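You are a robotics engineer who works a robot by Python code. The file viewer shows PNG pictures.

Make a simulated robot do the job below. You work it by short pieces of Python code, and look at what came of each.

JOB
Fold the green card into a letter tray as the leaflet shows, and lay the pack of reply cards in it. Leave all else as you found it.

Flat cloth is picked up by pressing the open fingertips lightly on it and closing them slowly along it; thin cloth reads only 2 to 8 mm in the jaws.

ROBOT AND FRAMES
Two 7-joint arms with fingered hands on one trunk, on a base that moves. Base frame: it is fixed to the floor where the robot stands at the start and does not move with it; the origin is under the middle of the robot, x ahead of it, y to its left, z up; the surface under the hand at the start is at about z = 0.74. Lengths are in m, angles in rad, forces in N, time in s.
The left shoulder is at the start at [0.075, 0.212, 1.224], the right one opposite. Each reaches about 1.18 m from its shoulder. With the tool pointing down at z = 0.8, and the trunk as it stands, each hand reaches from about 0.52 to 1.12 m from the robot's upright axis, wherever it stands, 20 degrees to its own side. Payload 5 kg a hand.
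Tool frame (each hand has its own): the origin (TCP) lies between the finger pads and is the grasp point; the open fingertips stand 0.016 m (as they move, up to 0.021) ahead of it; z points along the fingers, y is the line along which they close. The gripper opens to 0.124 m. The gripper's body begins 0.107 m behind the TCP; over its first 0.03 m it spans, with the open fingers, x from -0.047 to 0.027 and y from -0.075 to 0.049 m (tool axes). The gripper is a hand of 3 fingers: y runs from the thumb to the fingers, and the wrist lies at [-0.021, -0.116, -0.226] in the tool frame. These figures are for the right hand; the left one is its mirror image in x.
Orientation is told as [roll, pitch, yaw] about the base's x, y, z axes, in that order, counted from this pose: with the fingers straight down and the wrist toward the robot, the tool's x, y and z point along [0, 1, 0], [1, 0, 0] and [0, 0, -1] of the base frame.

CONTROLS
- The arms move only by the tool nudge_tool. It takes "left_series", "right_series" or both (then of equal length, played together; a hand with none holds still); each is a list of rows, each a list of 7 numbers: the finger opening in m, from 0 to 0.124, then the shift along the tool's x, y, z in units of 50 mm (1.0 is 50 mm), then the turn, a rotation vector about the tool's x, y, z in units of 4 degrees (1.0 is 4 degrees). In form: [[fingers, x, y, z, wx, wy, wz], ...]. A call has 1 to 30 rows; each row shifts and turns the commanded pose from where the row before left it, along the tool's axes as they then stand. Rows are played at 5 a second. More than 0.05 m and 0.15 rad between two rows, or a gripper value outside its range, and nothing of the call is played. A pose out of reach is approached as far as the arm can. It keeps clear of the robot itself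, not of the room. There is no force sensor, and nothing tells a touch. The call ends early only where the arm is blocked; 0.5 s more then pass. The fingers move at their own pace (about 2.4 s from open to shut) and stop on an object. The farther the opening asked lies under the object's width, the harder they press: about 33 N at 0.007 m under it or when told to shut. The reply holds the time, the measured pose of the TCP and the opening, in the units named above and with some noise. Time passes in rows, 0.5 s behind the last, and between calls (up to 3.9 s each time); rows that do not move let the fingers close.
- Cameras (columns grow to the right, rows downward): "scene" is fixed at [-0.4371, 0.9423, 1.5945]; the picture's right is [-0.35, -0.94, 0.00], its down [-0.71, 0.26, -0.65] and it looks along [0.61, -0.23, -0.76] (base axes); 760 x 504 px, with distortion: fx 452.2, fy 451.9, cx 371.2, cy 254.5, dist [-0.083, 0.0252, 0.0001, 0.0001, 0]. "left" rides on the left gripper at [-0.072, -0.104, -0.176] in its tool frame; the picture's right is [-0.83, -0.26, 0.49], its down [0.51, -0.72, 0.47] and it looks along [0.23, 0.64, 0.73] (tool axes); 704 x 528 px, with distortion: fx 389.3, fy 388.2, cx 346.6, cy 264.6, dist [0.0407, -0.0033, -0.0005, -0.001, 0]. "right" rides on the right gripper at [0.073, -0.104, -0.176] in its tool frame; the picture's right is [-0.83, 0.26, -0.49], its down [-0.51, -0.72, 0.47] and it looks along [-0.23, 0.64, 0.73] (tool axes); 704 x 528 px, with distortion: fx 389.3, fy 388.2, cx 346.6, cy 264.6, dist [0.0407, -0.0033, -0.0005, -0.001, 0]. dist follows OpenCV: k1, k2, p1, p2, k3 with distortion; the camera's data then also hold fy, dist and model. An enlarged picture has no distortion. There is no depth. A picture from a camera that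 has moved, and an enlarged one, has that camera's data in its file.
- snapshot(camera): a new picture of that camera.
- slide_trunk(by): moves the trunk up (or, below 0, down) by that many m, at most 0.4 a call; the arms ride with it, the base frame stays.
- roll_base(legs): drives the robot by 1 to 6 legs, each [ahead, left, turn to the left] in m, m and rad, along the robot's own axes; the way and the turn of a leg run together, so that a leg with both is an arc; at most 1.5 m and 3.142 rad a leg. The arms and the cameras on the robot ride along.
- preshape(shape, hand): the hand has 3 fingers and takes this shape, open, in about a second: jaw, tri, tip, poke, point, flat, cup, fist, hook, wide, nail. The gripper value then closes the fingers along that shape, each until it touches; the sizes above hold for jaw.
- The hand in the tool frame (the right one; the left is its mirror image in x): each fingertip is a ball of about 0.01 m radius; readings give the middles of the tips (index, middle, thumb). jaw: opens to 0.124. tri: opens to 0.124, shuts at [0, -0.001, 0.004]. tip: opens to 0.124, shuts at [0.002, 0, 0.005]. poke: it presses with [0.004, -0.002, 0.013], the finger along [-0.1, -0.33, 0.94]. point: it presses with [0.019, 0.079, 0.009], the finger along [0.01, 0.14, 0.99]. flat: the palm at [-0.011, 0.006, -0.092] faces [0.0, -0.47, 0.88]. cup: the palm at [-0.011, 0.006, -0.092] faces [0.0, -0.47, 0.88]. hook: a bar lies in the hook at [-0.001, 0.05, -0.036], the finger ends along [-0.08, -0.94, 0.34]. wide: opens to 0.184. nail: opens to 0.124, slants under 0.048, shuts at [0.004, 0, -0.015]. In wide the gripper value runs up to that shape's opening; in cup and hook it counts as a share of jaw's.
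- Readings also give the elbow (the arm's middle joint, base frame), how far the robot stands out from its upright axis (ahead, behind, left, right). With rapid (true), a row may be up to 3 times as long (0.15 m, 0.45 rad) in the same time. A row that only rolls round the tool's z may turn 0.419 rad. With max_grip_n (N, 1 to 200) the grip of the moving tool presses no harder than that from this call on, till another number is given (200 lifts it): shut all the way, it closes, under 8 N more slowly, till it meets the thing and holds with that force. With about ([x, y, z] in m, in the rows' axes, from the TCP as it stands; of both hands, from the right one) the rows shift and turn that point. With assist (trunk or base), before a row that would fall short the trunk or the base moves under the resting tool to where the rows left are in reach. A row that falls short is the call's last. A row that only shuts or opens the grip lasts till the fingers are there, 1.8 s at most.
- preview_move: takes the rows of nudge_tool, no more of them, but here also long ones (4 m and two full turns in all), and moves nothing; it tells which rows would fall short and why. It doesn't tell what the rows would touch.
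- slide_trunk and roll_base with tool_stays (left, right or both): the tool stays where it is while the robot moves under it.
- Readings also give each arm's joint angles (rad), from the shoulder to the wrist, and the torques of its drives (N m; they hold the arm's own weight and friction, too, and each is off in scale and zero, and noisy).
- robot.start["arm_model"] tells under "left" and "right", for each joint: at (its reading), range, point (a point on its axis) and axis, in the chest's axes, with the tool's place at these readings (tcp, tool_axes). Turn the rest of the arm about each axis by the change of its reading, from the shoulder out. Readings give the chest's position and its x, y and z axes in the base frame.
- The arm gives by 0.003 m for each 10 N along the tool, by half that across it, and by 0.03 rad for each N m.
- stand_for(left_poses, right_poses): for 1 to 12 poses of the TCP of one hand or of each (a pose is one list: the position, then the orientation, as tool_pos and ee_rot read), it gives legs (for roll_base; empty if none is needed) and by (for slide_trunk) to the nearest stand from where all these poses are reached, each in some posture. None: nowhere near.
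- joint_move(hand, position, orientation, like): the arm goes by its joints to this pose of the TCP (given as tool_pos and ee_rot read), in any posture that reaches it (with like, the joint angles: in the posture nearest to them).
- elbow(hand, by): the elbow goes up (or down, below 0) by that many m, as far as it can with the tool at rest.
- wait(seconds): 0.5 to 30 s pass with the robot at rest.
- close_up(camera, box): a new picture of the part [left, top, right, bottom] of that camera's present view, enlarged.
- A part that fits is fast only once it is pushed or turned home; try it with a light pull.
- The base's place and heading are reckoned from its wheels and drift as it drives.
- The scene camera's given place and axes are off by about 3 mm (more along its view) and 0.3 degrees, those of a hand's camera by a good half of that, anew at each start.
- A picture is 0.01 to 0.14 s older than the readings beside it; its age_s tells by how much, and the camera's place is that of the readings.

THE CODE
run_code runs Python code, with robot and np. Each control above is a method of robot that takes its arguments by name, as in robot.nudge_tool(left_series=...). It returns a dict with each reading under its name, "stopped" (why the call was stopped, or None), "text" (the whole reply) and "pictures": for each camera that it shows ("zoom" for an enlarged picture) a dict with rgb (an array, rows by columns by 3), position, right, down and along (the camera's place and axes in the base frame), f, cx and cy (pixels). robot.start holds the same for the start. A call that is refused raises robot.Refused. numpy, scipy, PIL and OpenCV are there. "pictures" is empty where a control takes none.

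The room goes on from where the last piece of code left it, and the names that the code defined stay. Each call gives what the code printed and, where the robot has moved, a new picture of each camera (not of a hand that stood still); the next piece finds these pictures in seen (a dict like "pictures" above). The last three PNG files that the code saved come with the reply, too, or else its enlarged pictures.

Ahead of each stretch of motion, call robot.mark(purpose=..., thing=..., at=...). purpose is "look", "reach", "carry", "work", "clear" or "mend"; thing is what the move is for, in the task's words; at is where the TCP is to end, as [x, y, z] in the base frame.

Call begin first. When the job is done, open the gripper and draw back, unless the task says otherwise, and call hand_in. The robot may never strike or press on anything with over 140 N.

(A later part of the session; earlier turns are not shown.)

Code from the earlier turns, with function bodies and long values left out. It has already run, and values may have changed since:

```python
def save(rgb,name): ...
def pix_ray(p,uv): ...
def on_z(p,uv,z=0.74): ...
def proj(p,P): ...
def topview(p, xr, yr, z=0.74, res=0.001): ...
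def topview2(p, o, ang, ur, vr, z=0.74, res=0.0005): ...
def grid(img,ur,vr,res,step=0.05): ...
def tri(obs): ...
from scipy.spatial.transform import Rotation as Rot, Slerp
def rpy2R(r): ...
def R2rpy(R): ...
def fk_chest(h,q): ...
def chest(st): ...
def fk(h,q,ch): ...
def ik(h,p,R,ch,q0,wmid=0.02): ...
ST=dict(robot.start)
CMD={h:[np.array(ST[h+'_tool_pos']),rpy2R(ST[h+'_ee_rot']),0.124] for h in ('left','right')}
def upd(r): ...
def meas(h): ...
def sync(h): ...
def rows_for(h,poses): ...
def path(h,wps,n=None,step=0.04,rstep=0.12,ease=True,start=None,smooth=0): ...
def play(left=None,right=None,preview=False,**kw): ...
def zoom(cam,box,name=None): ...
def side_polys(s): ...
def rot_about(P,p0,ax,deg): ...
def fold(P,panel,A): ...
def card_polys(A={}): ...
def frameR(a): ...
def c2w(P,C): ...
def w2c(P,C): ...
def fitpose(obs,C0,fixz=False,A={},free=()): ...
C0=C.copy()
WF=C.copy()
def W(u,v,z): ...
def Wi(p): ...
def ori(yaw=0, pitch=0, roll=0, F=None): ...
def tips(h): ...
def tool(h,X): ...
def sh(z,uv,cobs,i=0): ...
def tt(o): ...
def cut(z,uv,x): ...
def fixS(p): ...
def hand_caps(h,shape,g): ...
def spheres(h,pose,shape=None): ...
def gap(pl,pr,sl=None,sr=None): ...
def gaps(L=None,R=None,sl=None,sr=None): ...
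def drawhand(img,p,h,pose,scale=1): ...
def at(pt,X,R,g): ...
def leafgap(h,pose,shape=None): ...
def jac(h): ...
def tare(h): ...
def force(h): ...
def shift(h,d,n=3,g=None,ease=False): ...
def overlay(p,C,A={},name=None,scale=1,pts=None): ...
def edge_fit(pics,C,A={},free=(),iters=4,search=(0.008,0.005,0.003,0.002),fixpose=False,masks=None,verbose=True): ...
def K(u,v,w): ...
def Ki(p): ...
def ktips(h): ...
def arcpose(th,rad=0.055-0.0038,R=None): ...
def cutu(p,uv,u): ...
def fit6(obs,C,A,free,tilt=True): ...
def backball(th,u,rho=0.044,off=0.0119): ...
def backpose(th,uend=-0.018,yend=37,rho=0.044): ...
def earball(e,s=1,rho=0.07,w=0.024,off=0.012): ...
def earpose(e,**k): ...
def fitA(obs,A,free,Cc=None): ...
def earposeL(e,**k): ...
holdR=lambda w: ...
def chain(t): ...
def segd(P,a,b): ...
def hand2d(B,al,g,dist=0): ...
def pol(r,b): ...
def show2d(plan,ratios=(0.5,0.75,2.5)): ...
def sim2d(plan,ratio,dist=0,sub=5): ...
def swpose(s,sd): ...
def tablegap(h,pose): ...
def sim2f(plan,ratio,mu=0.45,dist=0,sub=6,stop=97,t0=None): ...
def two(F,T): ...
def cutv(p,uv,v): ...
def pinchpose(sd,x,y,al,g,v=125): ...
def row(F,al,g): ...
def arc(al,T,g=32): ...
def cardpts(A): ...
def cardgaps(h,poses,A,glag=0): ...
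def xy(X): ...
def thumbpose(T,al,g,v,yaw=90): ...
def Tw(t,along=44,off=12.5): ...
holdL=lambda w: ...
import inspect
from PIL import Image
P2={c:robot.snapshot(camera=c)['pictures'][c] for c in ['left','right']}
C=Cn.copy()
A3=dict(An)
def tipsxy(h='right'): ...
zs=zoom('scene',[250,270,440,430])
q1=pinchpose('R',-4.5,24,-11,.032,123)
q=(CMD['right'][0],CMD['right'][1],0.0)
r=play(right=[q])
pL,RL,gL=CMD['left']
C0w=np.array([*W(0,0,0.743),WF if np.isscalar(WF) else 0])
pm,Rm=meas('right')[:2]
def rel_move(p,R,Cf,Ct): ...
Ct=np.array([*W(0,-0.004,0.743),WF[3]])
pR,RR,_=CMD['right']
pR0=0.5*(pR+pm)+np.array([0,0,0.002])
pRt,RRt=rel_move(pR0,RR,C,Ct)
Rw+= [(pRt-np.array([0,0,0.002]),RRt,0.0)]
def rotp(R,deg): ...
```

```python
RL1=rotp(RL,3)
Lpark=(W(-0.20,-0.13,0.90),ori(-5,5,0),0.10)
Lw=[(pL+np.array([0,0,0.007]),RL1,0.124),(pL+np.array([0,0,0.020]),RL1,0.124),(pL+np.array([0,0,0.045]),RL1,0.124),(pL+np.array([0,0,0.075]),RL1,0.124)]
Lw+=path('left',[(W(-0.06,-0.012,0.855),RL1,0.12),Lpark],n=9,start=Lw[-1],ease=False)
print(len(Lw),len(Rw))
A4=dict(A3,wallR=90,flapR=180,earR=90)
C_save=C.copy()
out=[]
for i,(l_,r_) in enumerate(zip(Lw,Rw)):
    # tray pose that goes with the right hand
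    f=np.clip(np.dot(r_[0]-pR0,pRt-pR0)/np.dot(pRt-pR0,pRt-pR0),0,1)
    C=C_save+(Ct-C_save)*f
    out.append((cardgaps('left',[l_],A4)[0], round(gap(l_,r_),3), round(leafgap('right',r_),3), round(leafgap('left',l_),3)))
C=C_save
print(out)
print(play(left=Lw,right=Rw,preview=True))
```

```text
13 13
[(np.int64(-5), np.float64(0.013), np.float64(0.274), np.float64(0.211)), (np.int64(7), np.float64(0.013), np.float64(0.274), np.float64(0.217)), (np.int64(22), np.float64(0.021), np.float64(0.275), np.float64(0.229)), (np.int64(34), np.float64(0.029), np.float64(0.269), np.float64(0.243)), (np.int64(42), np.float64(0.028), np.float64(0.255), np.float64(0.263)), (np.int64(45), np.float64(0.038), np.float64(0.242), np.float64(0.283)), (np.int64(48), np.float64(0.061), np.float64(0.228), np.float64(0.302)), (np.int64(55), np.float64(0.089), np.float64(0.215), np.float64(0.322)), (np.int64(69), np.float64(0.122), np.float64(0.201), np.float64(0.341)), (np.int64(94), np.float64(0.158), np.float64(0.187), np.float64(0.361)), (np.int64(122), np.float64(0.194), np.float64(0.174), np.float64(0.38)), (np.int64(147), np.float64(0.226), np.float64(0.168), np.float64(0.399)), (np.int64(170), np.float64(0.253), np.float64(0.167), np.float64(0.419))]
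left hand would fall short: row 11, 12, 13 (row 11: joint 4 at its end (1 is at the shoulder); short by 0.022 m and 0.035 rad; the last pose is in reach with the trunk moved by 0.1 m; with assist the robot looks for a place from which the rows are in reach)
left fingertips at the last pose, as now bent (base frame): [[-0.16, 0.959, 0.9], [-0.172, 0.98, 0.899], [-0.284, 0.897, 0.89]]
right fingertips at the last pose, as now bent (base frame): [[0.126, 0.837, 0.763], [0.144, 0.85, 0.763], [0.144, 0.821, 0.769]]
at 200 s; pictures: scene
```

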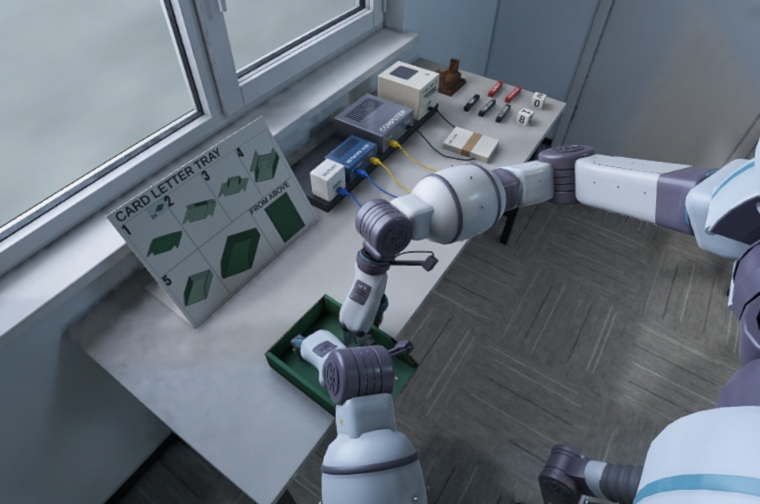

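```python
def campic(h,pose):
    p,R,_=pose
    if h=='left': o,rt,dn,al=[-0.072,-0.104,-0.176],[-0.83,-0.26,0.49],[0.51,-0.72,0.47],[0.23,0.64,0.73]
    else: o,rt,dn,al=[0.073,-0.104,-0.176],[-0.83,0.26,-0.49],[-0.51,-0.72,0.47],[-0.23,0.64,0.73]
    return dict(position=p+R@np.array(o),right=R@np.array(rt),down=R@np.array(dn),along=R@np.array(al),f=389.3,cx=346.6,cy=264.6)
corn=np.array([W(u,v,0.743) for u,v in [(-.09,0),(.09,0),(.09,.243),(-.09,.243),(0,.12)]])
for u,v,z,yw_,pt in [(-0.24,-0.06,0.88,-25,0),(-0.26,-0.04,0.88,-30,0),(-0.26,-0.05,0.90,-35,5),(-0.25,-0.02,0.88,-40,0)]:
    Lpark=(W(u,v,z),ori(yw_,pt,0),0.124)
    Lw2=Lw[:4]+path('left',[(W(-0.075,0.0,0.855),RL1,0.124),Lpark],n=9,start=Lw[3],ease=False)
    print((u,v,z,yw_),np.round(proj(campic('left',Lpark),corn)).tolist()); print('   ',play(left=Lw2,right=Rw,preview=True)[:160])
```

```text
(-0.24, -0.06, 0.88, -25) [[484.0, 230.0], [601.0, 87.0], [420.0, 64.0], [336.0, 162.0], [447.0, 131.0]]
    every row is in reach
left fingertips at the last pose, as now bent (base frame): [[-0.119, 1.007, 0.874], [-0.122, 1.03, 0.873], [-0.258, 0.991, 0.877]]
right 
(-0.26, -0.04, 0.88, -30) [[500.0, 219.0], [599.0, 74.0], [412.0, 67.0], [336.0, 166.0], [448.0, 128.0]]
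    every row is in reach
left fingertips at the last pose, as now bent (base frame): [[-0.114, 1.029, 0.874], [-0.115, 1.052, 0.873], [-0.253, 1.025, 0.877]]
right
(-0.26, -0.05, 0.9, -35) [[488.0, 242.0], [567.0, 112.0], [400.0, 115.0], [335.0, 205.0], [436.0, 165.0]]
    every row is in reach
left fingertips at the last pose, as now bent (base frame): [[-0.123, 1.017, 0.9], [-0.121, 1.04, 0.899], [-0.261, 1.025, 0.891]]
right fi
(-0.25, -0.02, 0.88, -40) [[483.0, 230.0], [550.0, 86.0], [370.0, 98.0], [308.0, 200.0], [415.0, 150.0]]
    every row is in reach
left fingertips at the last pose, as now bent (base frame): [[-0.093, 1.02, 0.874], [-0.09, 1.042, 0.873], [-0.231, 1.04, 0.877]]
right fi
at 202 s; pictures: scene
```

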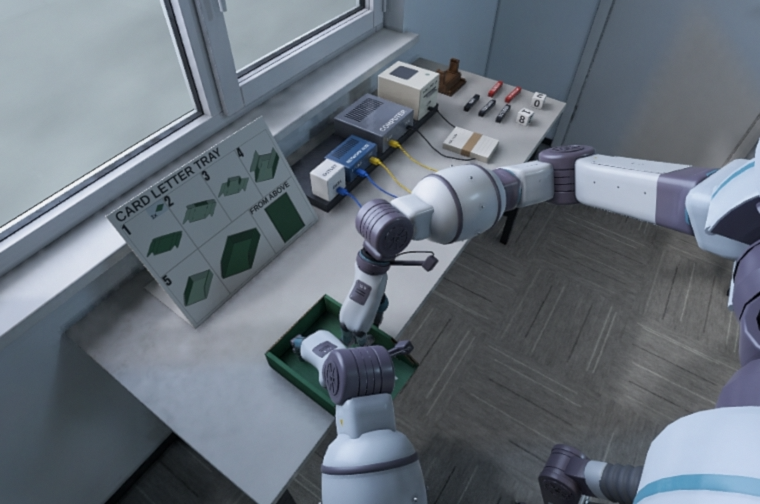

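```python
Lpark=(W(-0.24,-0.06,0.88),ori(-25,0,0),0.124)
Lw2=Lw[:4]+path('left',[(W(-0.075,0.0,0.855),RL1,0.124),Lpark],n=9,start=Lw[3],ease=False)
print([round(gap(a,b),3) for a,b in zip(Lw2,Rw)])
robot.mark(purpose='carry', thing='folded letter tray, back onto the table', at=[float(x) for x in Rw[-1][0]])
r=play(left=Lw2,right=Rw); print(r['stopped'], force('right'))
C=Ct.copy()
```

```text
[np.float64(0.013), np.float64(0.013), np.float64(0.021), np.float64(0.029), np.float64(0.037), np.float64(0.049), np.float64(0.069), np.float64(0.091), np.float64(0.116), np.float64(0.144), np.float64(0.174), np.float64(0.2), np.float64(0.224)]
left pos [-0.1905  1.0049  0.8781] err mm [ 0.3  1.8 -1.9] rot err [-0.03 -0.18 -0.01] g 0.124 elbow [-0.7267, 1.0069, 0.9517]
right pos [0.1394 0.8317 0.7693] err mm [ 0.8 -0.9  0.5] rot err [ 0.14 -0.11  0.13] g 0.0123 elbow [0.1325, 0.3479, 0.9944]
None [-3.5 10.7 14.1]
at 205 s; pictures: scene, right, left
```

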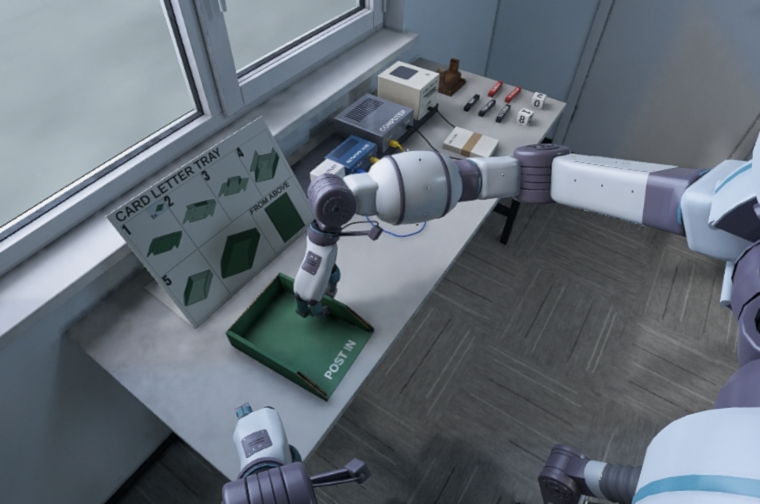

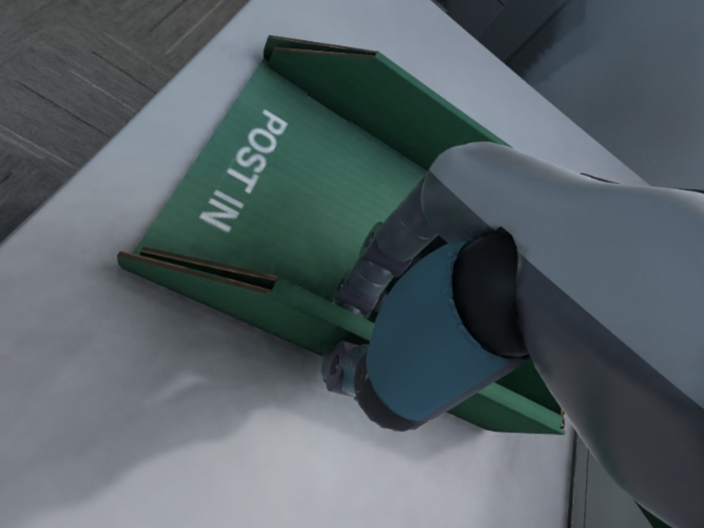

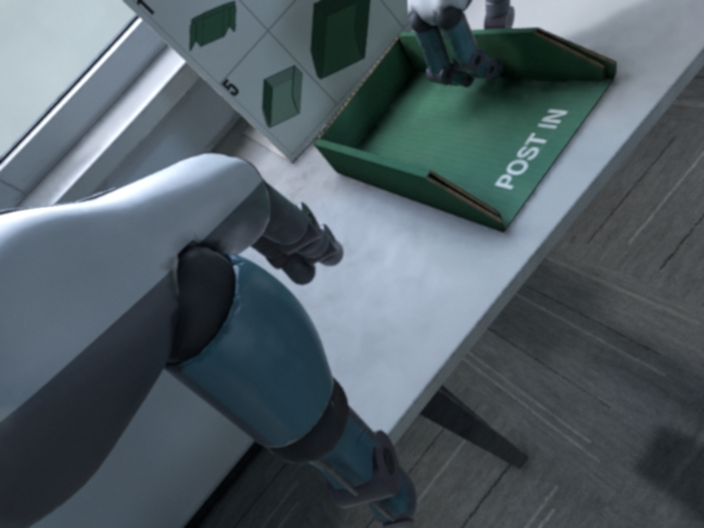

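```python
zl=zoom('left',[300,10,630,250])
overlay(zl,C,A4,'o1.png',1.5)
zp=zoom('scene',[405,100,525,180],'zp.png')
zp2=zoom('scene',[360,50,580,200],'zp2.png')
```

```text
at 205 s; pictures: o1.png, zp.png, zp2.png
```

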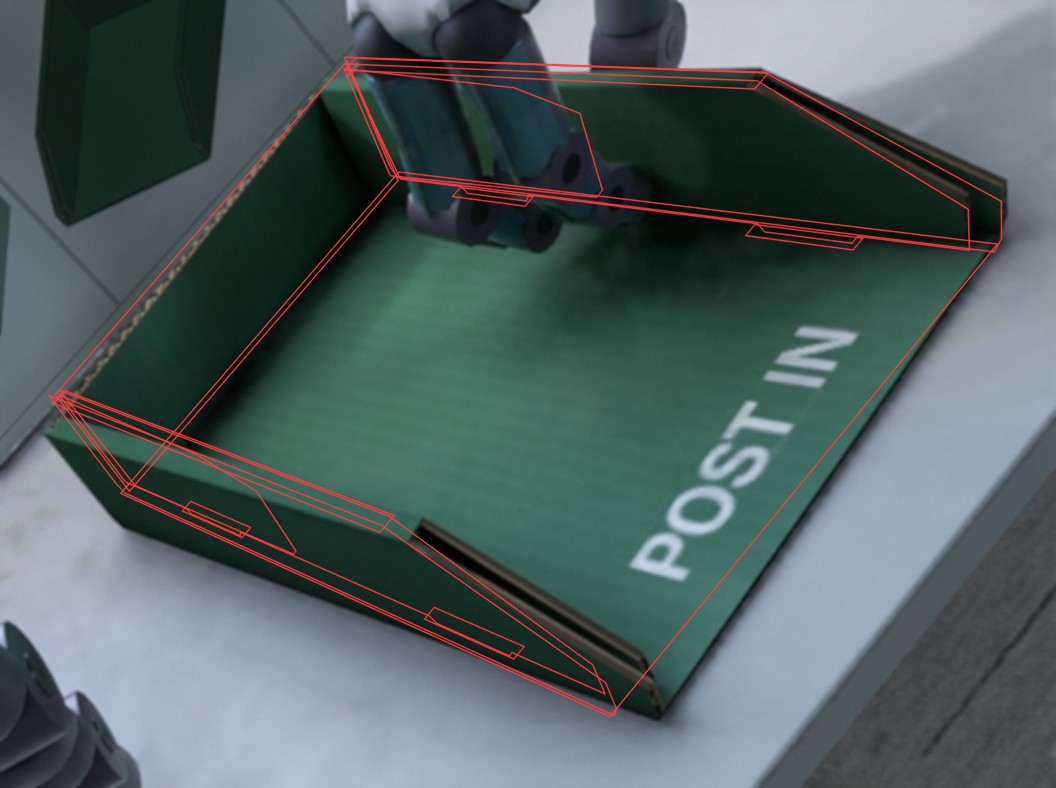

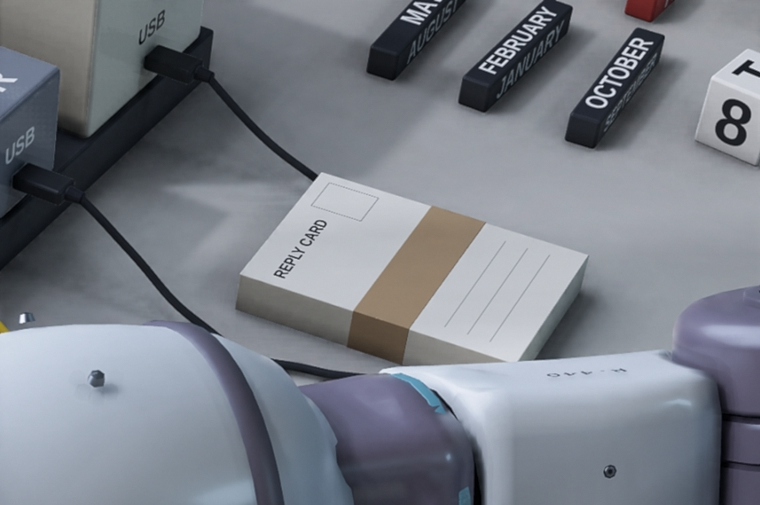

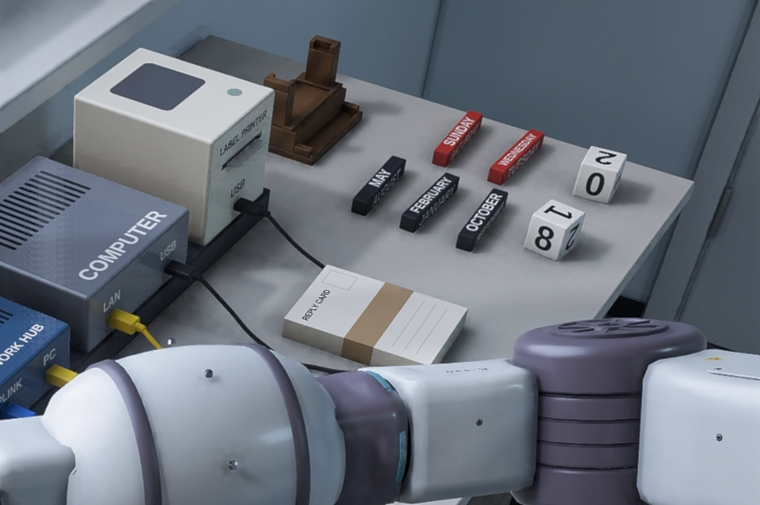

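```python
for g_ in (0.105,0.114,0.124):
    s_=spheres('right',(np.zeros(3),np.eye(3),g_))
    s_=s_[s_[:,2]>-0.075]
    print(g_, 'ymax/ymin by height',[ (h_, round(float((s_[abs(s_[:,2]-h_)<0.012][:,1]+s_[abs(s_[:,2]-h_)<0.012][:,3]).max()),3), round(float((s_[abs(s_[:,2]-h_)<0.012][:,1]-s_[abs(s_[:,2]-h_)<0.012][:,3]).min()),3)) for h_ in (0.0,-0.015,-0.03,-0.045,-0.06)])
zpf=fixS(zp)
top=[(320,173),(589,255),(519,363),(240,276)]
X=np.array([on_z(zpf,uv,0.761) for uv in top]).reshape(4,3); print(np.round(Wi(X),4)); print(np.linalg.norm(X-np.roll(X,1,0),axis=1))
lead=[(83,197),(120,245),(170,303),(215,333),(275,364),(350,373),(315,178),(260,140),(215,85)]
print(np.round(Wi(np.array([on_z(zpf,uv,0.7425) for uv in lead]).reshape(-1,3)),3))
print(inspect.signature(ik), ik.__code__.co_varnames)
```

```text
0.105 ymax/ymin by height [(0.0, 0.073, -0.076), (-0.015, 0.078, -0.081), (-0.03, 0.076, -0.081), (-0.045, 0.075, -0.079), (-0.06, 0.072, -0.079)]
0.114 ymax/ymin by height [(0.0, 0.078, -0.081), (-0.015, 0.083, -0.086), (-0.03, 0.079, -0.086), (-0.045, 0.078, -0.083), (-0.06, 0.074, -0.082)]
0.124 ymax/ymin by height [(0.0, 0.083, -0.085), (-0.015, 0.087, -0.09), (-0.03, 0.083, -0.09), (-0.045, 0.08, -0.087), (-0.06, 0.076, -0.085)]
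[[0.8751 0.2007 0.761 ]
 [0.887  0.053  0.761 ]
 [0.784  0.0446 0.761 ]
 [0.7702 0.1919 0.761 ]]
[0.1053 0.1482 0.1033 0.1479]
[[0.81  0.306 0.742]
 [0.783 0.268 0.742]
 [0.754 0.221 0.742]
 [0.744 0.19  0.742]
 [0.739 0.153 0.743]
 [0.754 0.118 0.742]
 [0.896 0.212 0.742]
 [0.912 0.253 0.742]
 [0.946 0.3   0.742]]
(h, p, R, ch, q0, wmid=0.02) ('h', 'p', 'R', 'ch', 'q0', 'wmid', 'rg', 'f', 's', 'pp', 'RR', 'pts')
at 205 s; pictures: none, as the robot has not moved
```

```python
PK=X.mean(0); print(Wi(PK))
pR,RR,_=CMD['right']
hovP=(W(0.815,0.115,0.885),ori(5,0,0),0.124)
print(np.round(proj(campic('right',hovP),X)))
rel=[(pR,RR,0.036)]
up=[(pR+np.array([0,0,0.012]),RR,0.04),(pR+np.array([0,0,0.035]),RR,0.04),(pR+np.array([0,0,0.06]),RR,0.044)]
w1=Wi(up[-1][0]); print(w1)
fly=path('right',[(W(0.14,0.12,0.875),ori(83,-9,0),0.06),(W(0.45,0.10,0.92),ori(45,-4,0),0.11),hovP],n=22,start=up[-1],ease=True,smooth=2)
rows=up+fly
print([round(float(np.linalg.norm(a[0]-b[0])),3) for a,b in zip(rows[:-1],rows[1:])])
print([round(Rot.from_matrix(a[1].T@b[1]).magnitude(),3) for a,b in zip(rows[:-1],rows[1:])])
print(cardgaps('right',rows[:9],A4),[round(leafgap('right',q),2) for q in rows[:12]])
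print(play(right=rel+rows,preview=True))
```

```text
[0.8291 0.1226 0.761 ]
[[365. 349.]
 [315. 529.]
 [180. 471.]
 [268. 294.]]
[0.087  0.1151 0.8288]
[0.023, 0.025, 0.007, 0.021, 0.034, 0.038, 0.039, 0.039, 0.039, 0.039, 0.039, 0.039, 0.039, 0.039, 0.039, 0.039, 0.039, 0.039, 0.039, 0.039, 0.039, 0.034, 0.021, 0.007]
[0.0, 0.0, 0.012, 0.037, 0.062, 0.081, 0.084, 0.084, 0.084, 0.084, 0.084, 0.084, 0.084, 0.077, 0.075, 0.075, 0.075, 0.075, 0.075, 0.075, 0.075, 0.065, 0.039, 0.013]
[ 13  15  23  23  28  49  68  93 124] [np.float64(0.17), np.float64(0.18), np.float64(0.19), np.float64(0.19), np.float64(0.2), np.float64(0.2), np.float64(0.2), np.float64(0.2), np.float64(0.2), np.float64(0.2), np.float64(0.2), np.float64(0.2)]
every row is in reach
right fingertips at the last pose, as now bent (base frame): [[0.556, 0.245, 0.883], [0.572, 0.229, 0.883], [0.543, 0.224, 0.885]]
at 205 s; pictures: scene
```

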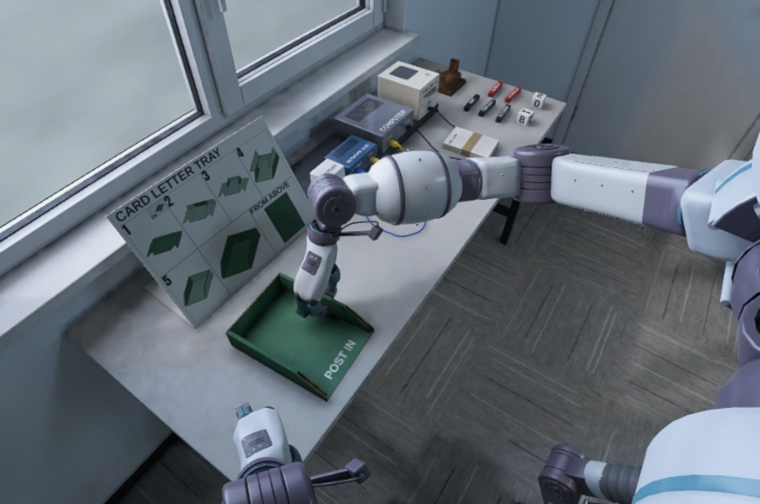

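```python
robot.mark(purpose='clear', thing='folded letter tray', at=[float(x) for x in up[-1][0]])
r=play(right=rel+up); print(r['stopped'])
zl=zoom('left',[300,10,630,250],'zl.png')
zs=zoom('scene',[210,255,390,410],'zs.png')
```

```text
right pos [0.1386 0.8322 0.8289] err mm [-0.  -0.4  0.1] rot err [-0.09 -0.27  0.25] g 0.0445 elbow [0.1463, 0.3524, 1.0216]
None
at 208 s; pictures: scene, right, zl.png, zs.png
```

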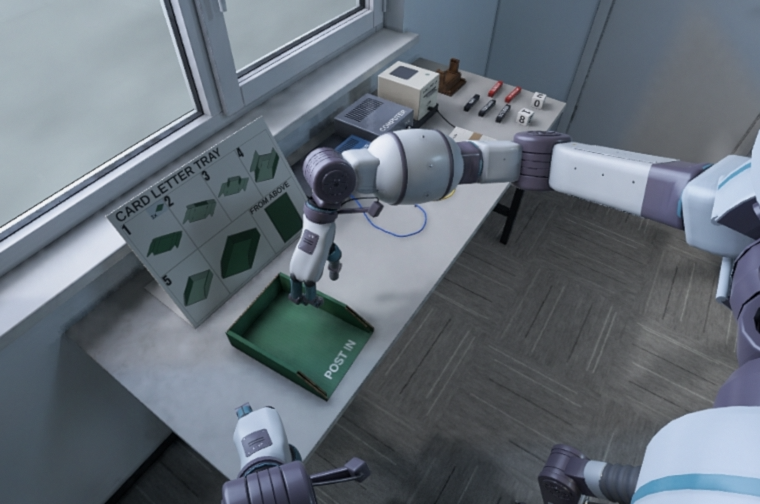

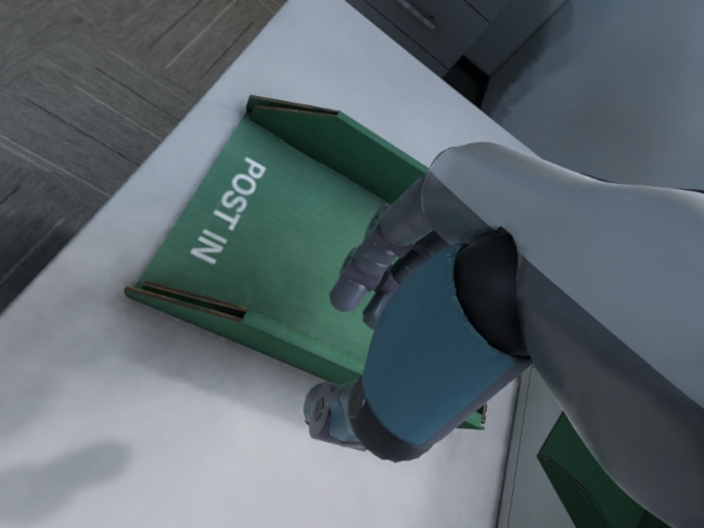

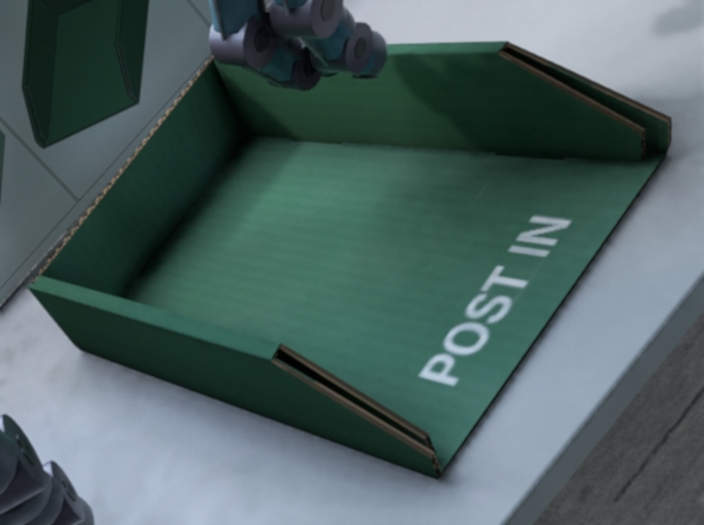

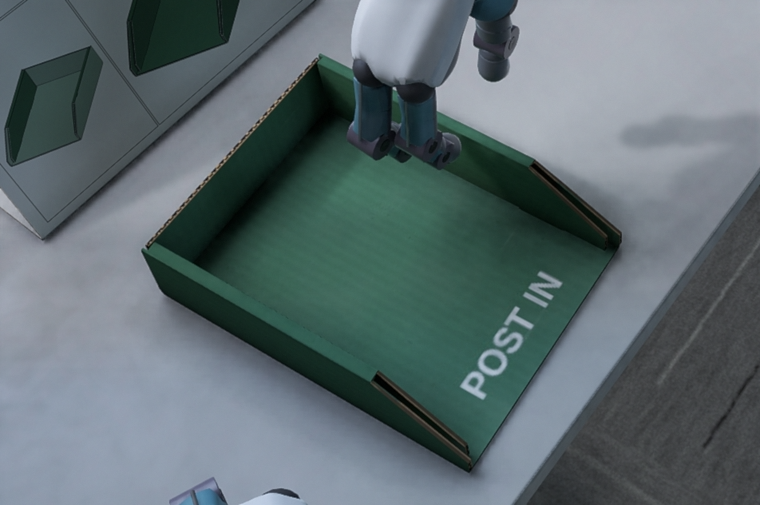

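```python
zr=zoom('right',[100,70,420,350])
pr_=seen['right']
obs=[(zl,(440,477),(-0.092,0.0,-0.002),'base'),(zl,(661,159),(0.091,0.0,0),'base'),(zl,(281,346),(-0.0835,0.065,0.056),'base'),(zl,(509,43),(0.092,0.065,0.056),'base'),(zl,(30,287),(-0.094,0.245,0.056),'base'),
(pr_,(246,113),(-0.091,0.0,0),'base'),(pr_,(337,112),(-0.0835,0.065,0.056),'base'),(pr_,(241,319),(0.094,0.065,0.056),'base')]
Cn,_=fit6(obs,C,A4,[],tilt=False)
C=Cn.copy()
overlay(fixS(zs),C,A4,'o1.png',1.3); overlay(zl,C,A4,'o2.png',1.3)
hovP=(W(0.83,0.11,0.875),ori(5,0,0),0.124)
fly=path('right',[(W(0.14,0.12,0.875),ori(83,-9,0),0.06),(W(0.45,0.10,0.92),ori(45,-4,0),0.11),hovP],n=22,start=CMD['right'],ease=True,smooth=2)
pv=play(right=fly,preview=True); print(pv)
if 'every row is in reach' in pv:
    robot.mark(purpose='reach', thing='pack of reply cards', at=[float(x) for x in hovP[0]])
    r=play(right=fly); print(r['stopped'])
```

```text
pose [ 0.0046 -0.0101  0.743 ] yaw 4.46 tilt [0. 0.] {'back': 89.0, 'earL': 90.0, 'earR': 90.0, 'wallL': 90.0, 'flapL': 180.0, 'wallR': 90.0, 'flapR': 180.0} 
res [3.3 5.9 1.2 2.9 5.5 5.3 2.2 2.8]
every row is in reach
right fingertips at the last pose, as now bent (base frame): [[0.574, 0.243, 0.871], [0.589, 0.225, 0.871], [0.53, 0.196, 0.873]]
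right pos [0.5542 0.2168 0.8763] err mm [-0.7 -0.3  1.3] rot err [-0.12  0.05  0.3 ] g 0.1241 elbow [0.0608, -0.0065, 1.148]
None
at 213 s; pictures: scene, right, o1.png, o2.png
```

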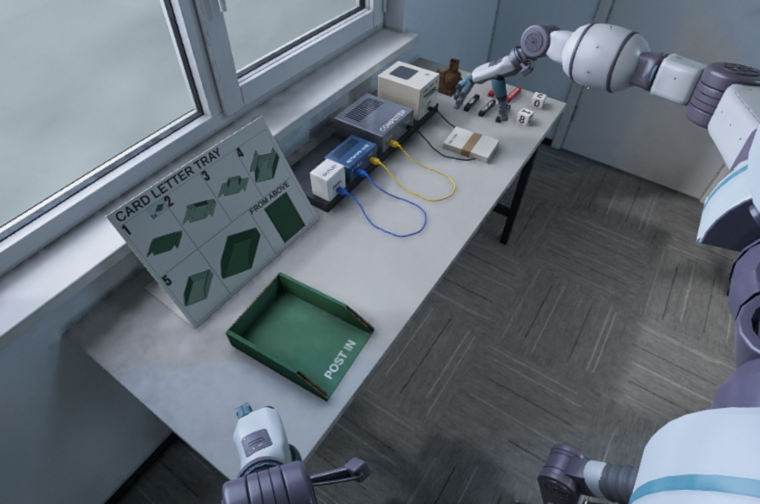

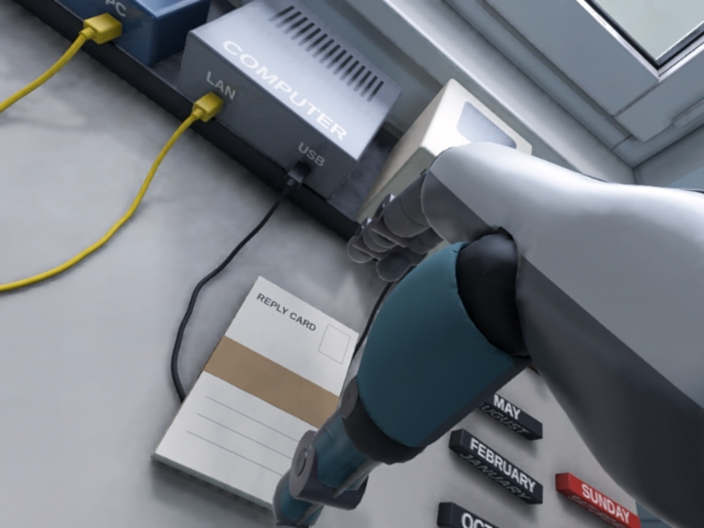

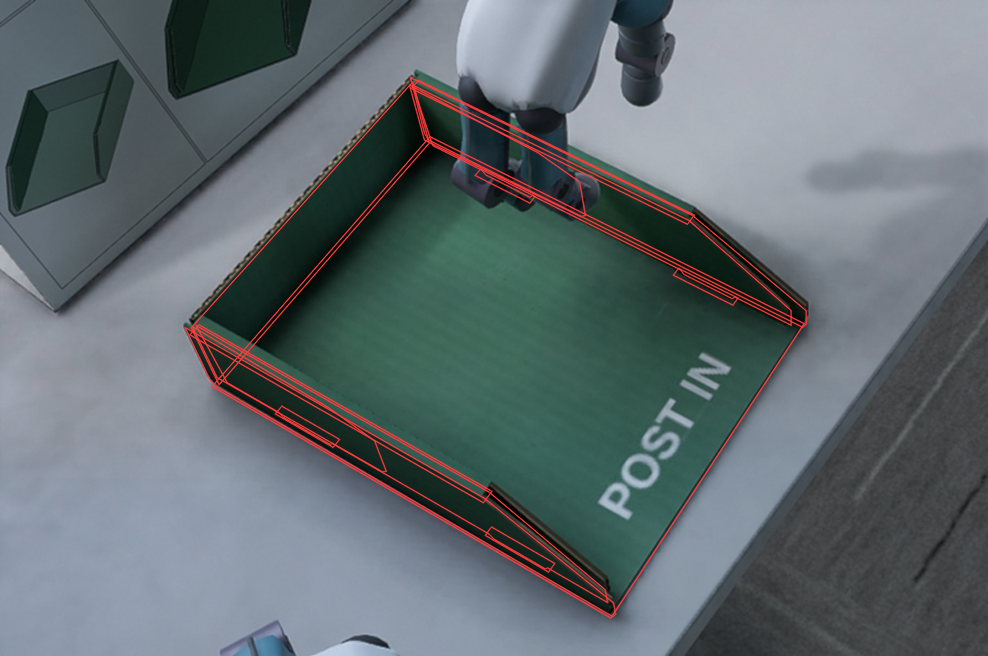

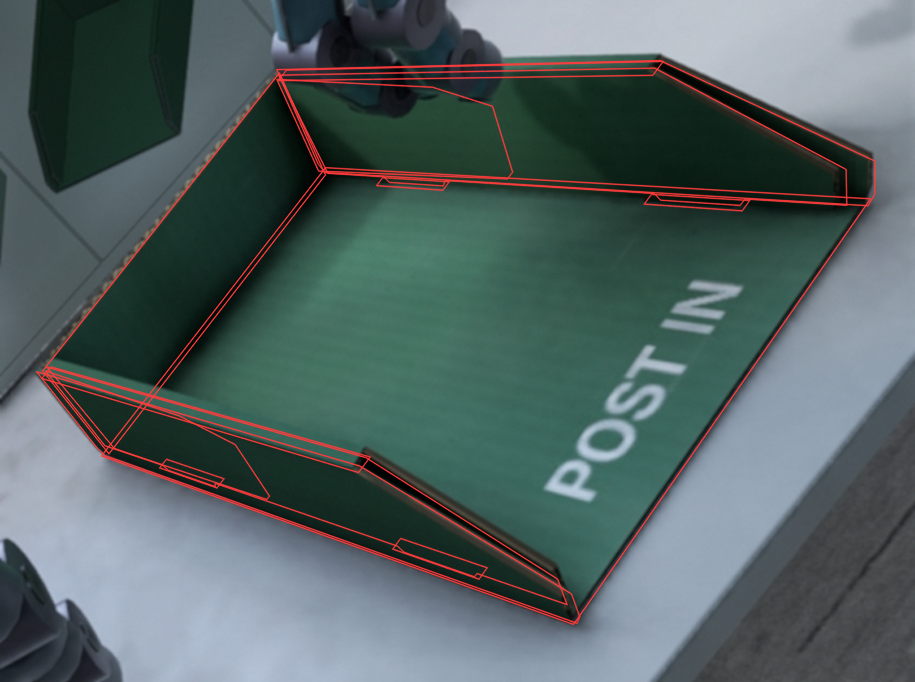

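```python
r=robot.preshape(shape='wide',hand='right'); upd(r)
print(ST['right_grip_width'], ST['right_fingertips'], ST['right_tool_pos'], ST['right_shape'])
zr=zoom('right',[110,250,470,520],'zr.png')
zp=zoom('scene',[415,105,525,178],'zp.png')
```

```text
0.181 [[0.0093, 0.1013, -0.0193], [-0.0156, 0.0981, -0.0152], [0.0014, -0.102, -0.0173]] [0.554, 0.2168, 0.8763] wide
at 214 s; pictures: scene, right, zr.png, zp.png
```

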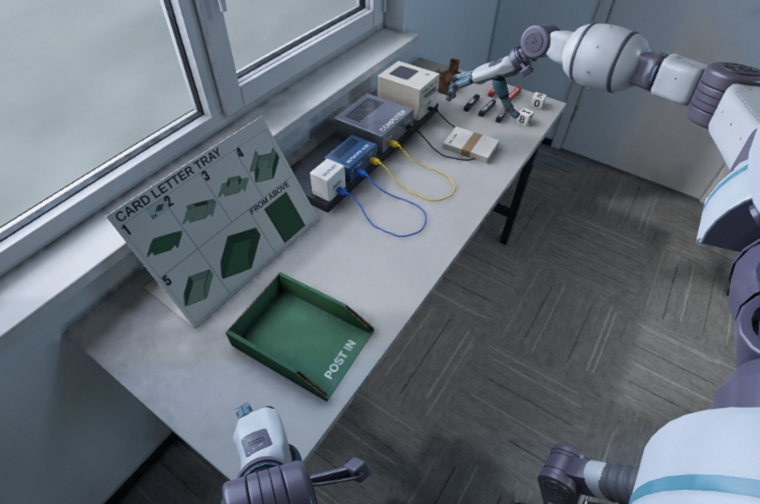

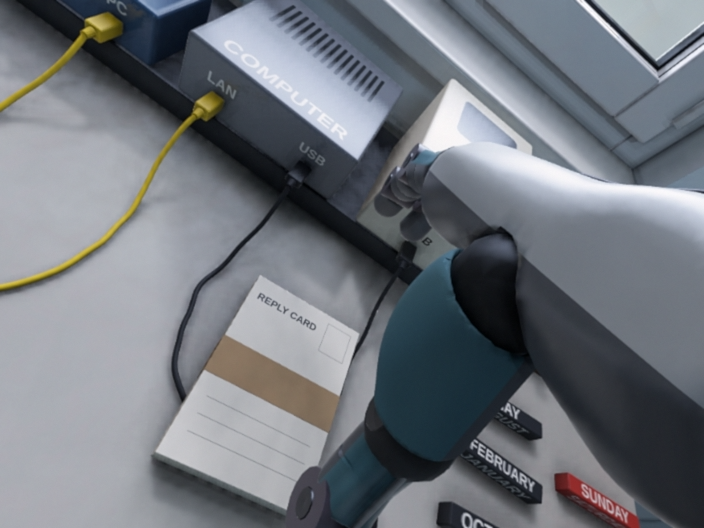

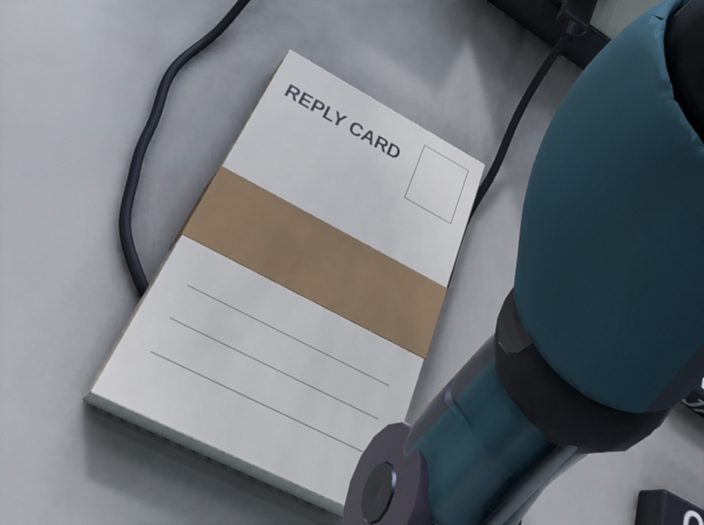

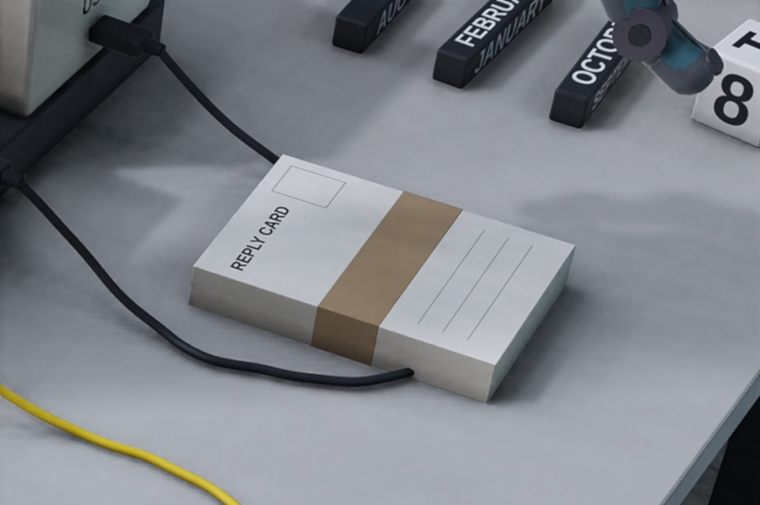

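```python
zpf=fixS(zp)
cr=[(291,50),(485,164),(90,392)]
for z in (0.759,0.760,0.761,0.762):
    Y=np.array([on_z(zr,uv,z) for uv in cr]).reshape(3,3); print(z,np.round(Wi(Y),4)[:,:2].tolist(), np.linalg.norm(Y[0]-Y[1]), np.linalg.norm(Y[0]-Y[2]))
for a,b in zip(cr,[(193,266),(282,154),(494,364)]):
    t=tri([(zr,a),(zpf,b)]); print(t, Wi(t[0]) if isinstance(t,tuple) else Wi(t))
print(np.round(Wi(on_z(zr,(84,398),0.74).reshape(3)),4))
```

```text
0.759 [[0.7721, 0.1938], [0.8779, 0.2018], [0.7819, 0.0435]] 0.10610493340136398 0.15056422004215753
0.76 [[0.7721, 0.1931], [0.8775, 0.2012], [0.7818, 0.0434]] 0.10574242935831174 0.150049822296882
0.761 [[0.7721, 0.1924], [0.8772, 0.2005], [0.7818, 0.0432]] 0.1053799253152596 0.14953542455160643
0.762 [[0.7721, 0.1918], [0.8768, 0.1998], [0.7817, 0.0431]] 0.10501742127220752 0.14902102680633078
(array([0.5906, 0.3119, 0.7603]), [0.0001, 0.0001]) [0.7721 0.1931 0.7603]
(array([0.6571, 0.2296, 0.7599]), [0.0001, 0.0001]) [0.8776 0.2014 0.7599]
(array([0.4735, 0.2201, 0.7615]), [0.0014, 0.0014]) [0.7815 0.0446 0.7615]
[0.7823 0.044  0.74  ]
at 214 s; pictures: none, as the robot has not moved
```

```python
PKc=np.array([0.8298,0.1227]); Rg=ori(4.1,0,0)
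CMD['right']=(CMD['right'][0],CMD['right'][1],0.184)
pre_=(W(PKc[0],PKc[1],0.780),Rg,0.166)
rows=path('right',[(W(PKc[0],PKc[1],0.83),Rg,0.168),pre_],n=6)
print([q[2] for q in rows]); 
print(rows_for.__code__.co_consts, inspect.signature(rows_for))
pv=play(right=rows,preview=True); print(pv)
```

```text
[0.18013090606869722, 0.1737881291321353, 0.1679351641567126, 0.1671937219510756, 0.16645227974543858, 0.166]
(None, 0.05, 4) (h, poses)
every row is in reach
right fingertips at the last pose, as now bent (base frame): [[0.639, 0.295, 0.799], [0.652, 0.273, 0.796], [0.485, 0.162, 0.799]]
at 214 s; pictures: scene
```

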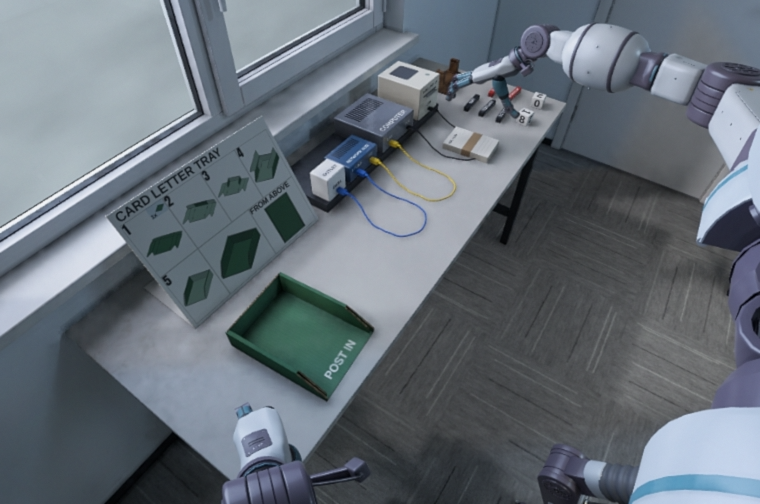

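```python
pre_=(W(PKc[0],PKc[1],0.772),Rg,0.164)
rows=path('right',[(W(PKc[0],PKc[1],0.83),Rg,0.166),pre_],n=6)
robot.mark(purpose='reach', thing='pack of reply cards', at=[float(x) for x in W(PKc[0],PKc[1],0.748)])
r=play(right=rows); print(r['stopped'], ST['right_fingertips'], np.round(tips('right'),4))
zp=zoom('scene',[425,100,535,173],'zp.png')
```

```text
right pos [0.5659 0.2245 0.7713] err mm [ 0.7  0.  -0.7] rot err [-0.19  0.14  0.28] g 0.1662 elbow [0.073, 0.0247, 1.1034]
None [[0.0082, 0.0889, -0.0077], [-0.0158, 0.0911, -0.0092], [-0.0002, -0.0898, -0.008]] [[0.8152 0.2113 0.7786]
 [0.8389 0.2153 0.7802]
 [0.8372 0.0338 0.7797]]
at 216 s; pictures: scene, right, zp.png
```

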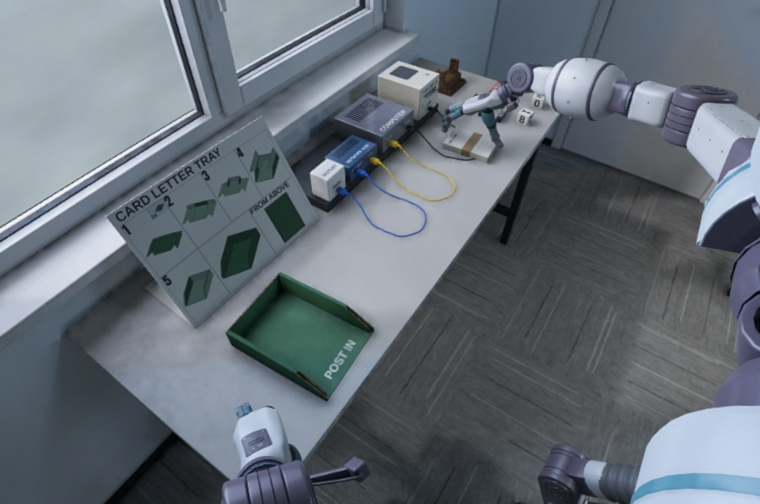

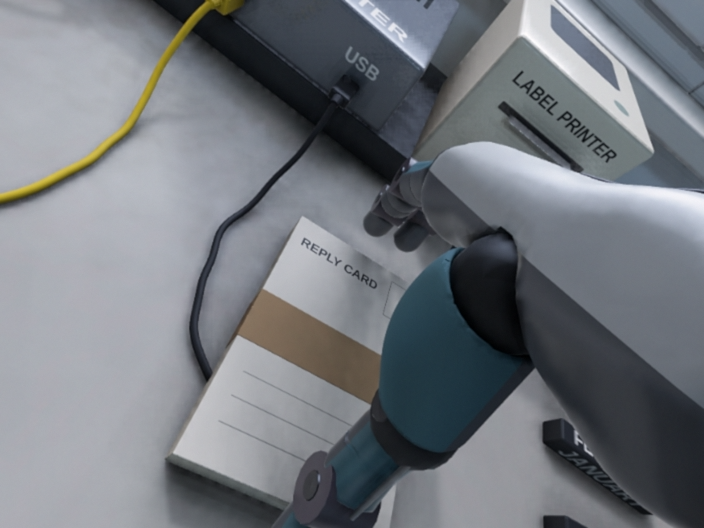

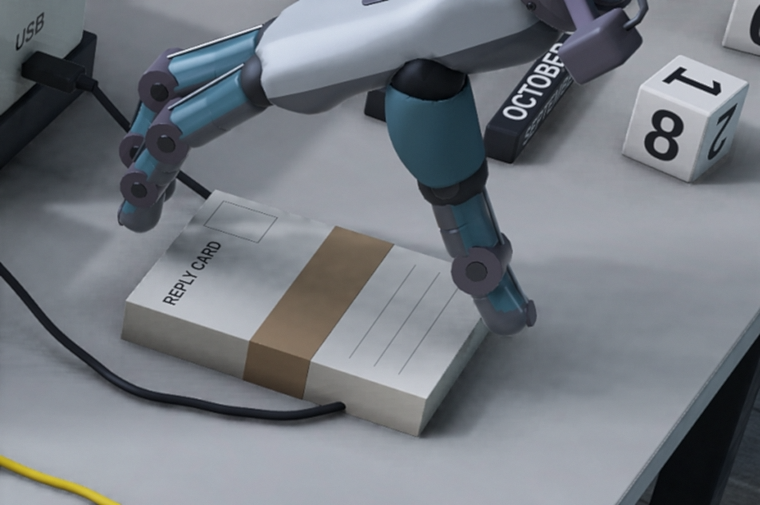

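```python
zr=zoom('right',[250,380,450,528],'zr.png')
zp=zoom('scene',[470,105,520,155],'zp.png')
```

```text
at 216 s; pictures: zr.png, zp.png
```

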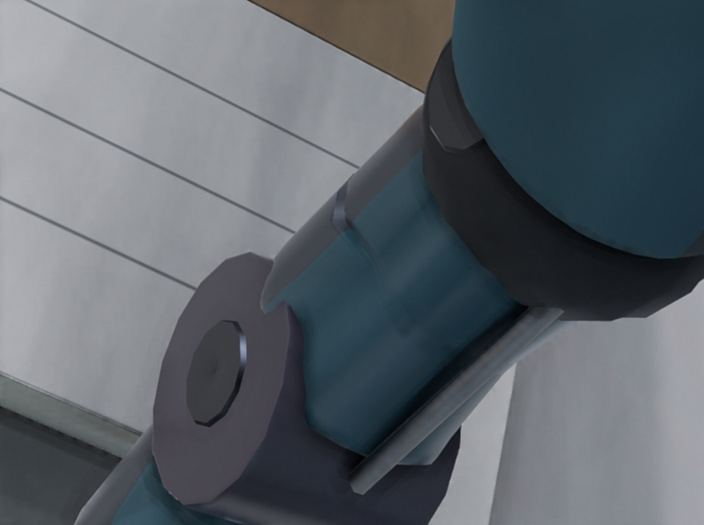

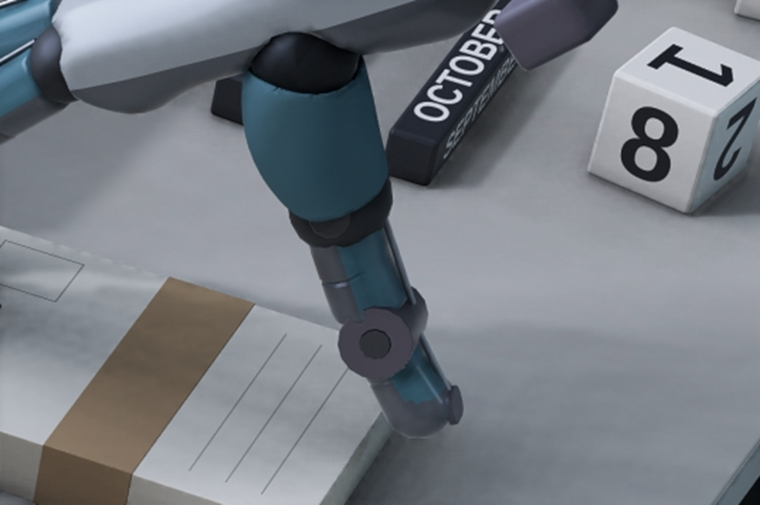

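```python
t=tri([(zr,(213,372)),(fixS(zp),(374,344))]); pm,Rm=meas('right')[:2]
J=Rm.T@(t[0]-pm); print(t[1],np.round(J,4)); T_=np.array(ST['right_fingertips'][2]); d=T_-J; print(d, np.degrees(np.arctan2(-d[1],d[2])))
# the tip and the upper joint in the plane of the thumb, from the scene picture
def cut_toolx(p,uv,x):
    o=Rm.T@(np.array(p['position'])-pm); dd=Rm.T@np.array(pix_ray(p,uv)).reshape(-1,3)[0]; s=(x-o[0])/dd[0]; return o+s*dd
zf=fixS(zp)
for nm,uv,x in [('hub',(374,344),J[0]),('tip',(418,405),0.0),('upper',(341,205),0.0),('base',(303,70),0.0)]: print(nm,np.round(cut_toolx(zf,uv,x),4))
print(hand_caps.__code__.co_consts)
```

```text
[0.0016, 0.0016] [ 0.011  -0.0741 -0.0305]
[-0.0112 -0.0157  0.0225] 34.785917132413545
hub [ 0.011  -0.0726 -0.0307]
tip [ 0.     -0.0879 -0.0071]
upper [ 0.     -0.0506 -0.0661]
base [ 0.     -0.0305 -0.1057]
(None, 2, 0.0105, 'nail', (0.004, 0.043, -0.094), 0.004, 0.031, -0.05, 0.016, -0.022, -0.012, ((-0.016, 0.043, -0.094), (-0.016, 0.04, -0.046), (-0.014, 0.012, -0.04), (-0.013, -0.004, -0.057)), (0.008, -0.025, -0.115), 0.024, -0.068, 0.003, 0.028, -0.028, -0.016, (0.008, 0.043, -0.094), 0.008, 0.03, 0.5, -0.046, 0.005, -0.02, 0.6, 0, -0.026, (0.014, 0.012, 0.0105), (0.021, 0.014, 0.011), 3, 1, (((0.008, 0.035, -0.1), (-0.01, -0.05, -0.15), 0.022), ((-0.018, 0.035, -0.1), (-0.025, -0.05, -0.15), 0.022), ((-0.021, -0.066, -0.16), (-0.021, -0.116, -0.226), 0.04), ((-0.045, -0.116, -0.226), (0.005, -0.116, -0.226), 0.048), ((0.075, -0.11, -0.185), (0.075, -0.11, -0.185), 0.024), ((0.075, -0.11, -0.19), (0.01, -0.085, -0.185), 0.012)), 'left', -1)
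at 216 s; pictures: none, as the robot has not moved
```

```python
pc=dict(seen['right']) if 'right' in seen else robot.snapshot(camera='right')['pictures']['right']
pc=dict(robot.snapshot(camera='right')['pictures']['right'])
for nm,uv,tip in [('wide .166',(312,485),(-0.0898,-0.008)),('jaw .124',(300,462),(-0.072,0.002)),('jaw .103',(297,437),(-0.0535,0.0058)),('jaw .0785',(306,443),(-0.0515,0.0033))]:
    j=cut_toolx(pc,uv,0.011); print(nm,np.round(j,4), round(np.degrees(np.arctan2(-(tip[0]-j[1]),tip[1]-j[2])),1))
Image.fromarray(P2['right']['rgb'][380:528,250:450]).resize((800,592),Image.BICUBIC).save('t.png')
```

```text
wide .166 [ 0.011  -0.0758 -0.0323] 29.9
jaw .124 [ 0.011  -0.0665 -0.0141] 19.0
jaw .103 [ 0.011  -0.0547 -0.0009] -10.1
jaw .0785 [ 0.011  -0.0591 -0.0139] -23.8
at 216 s; pictures: t.png
```

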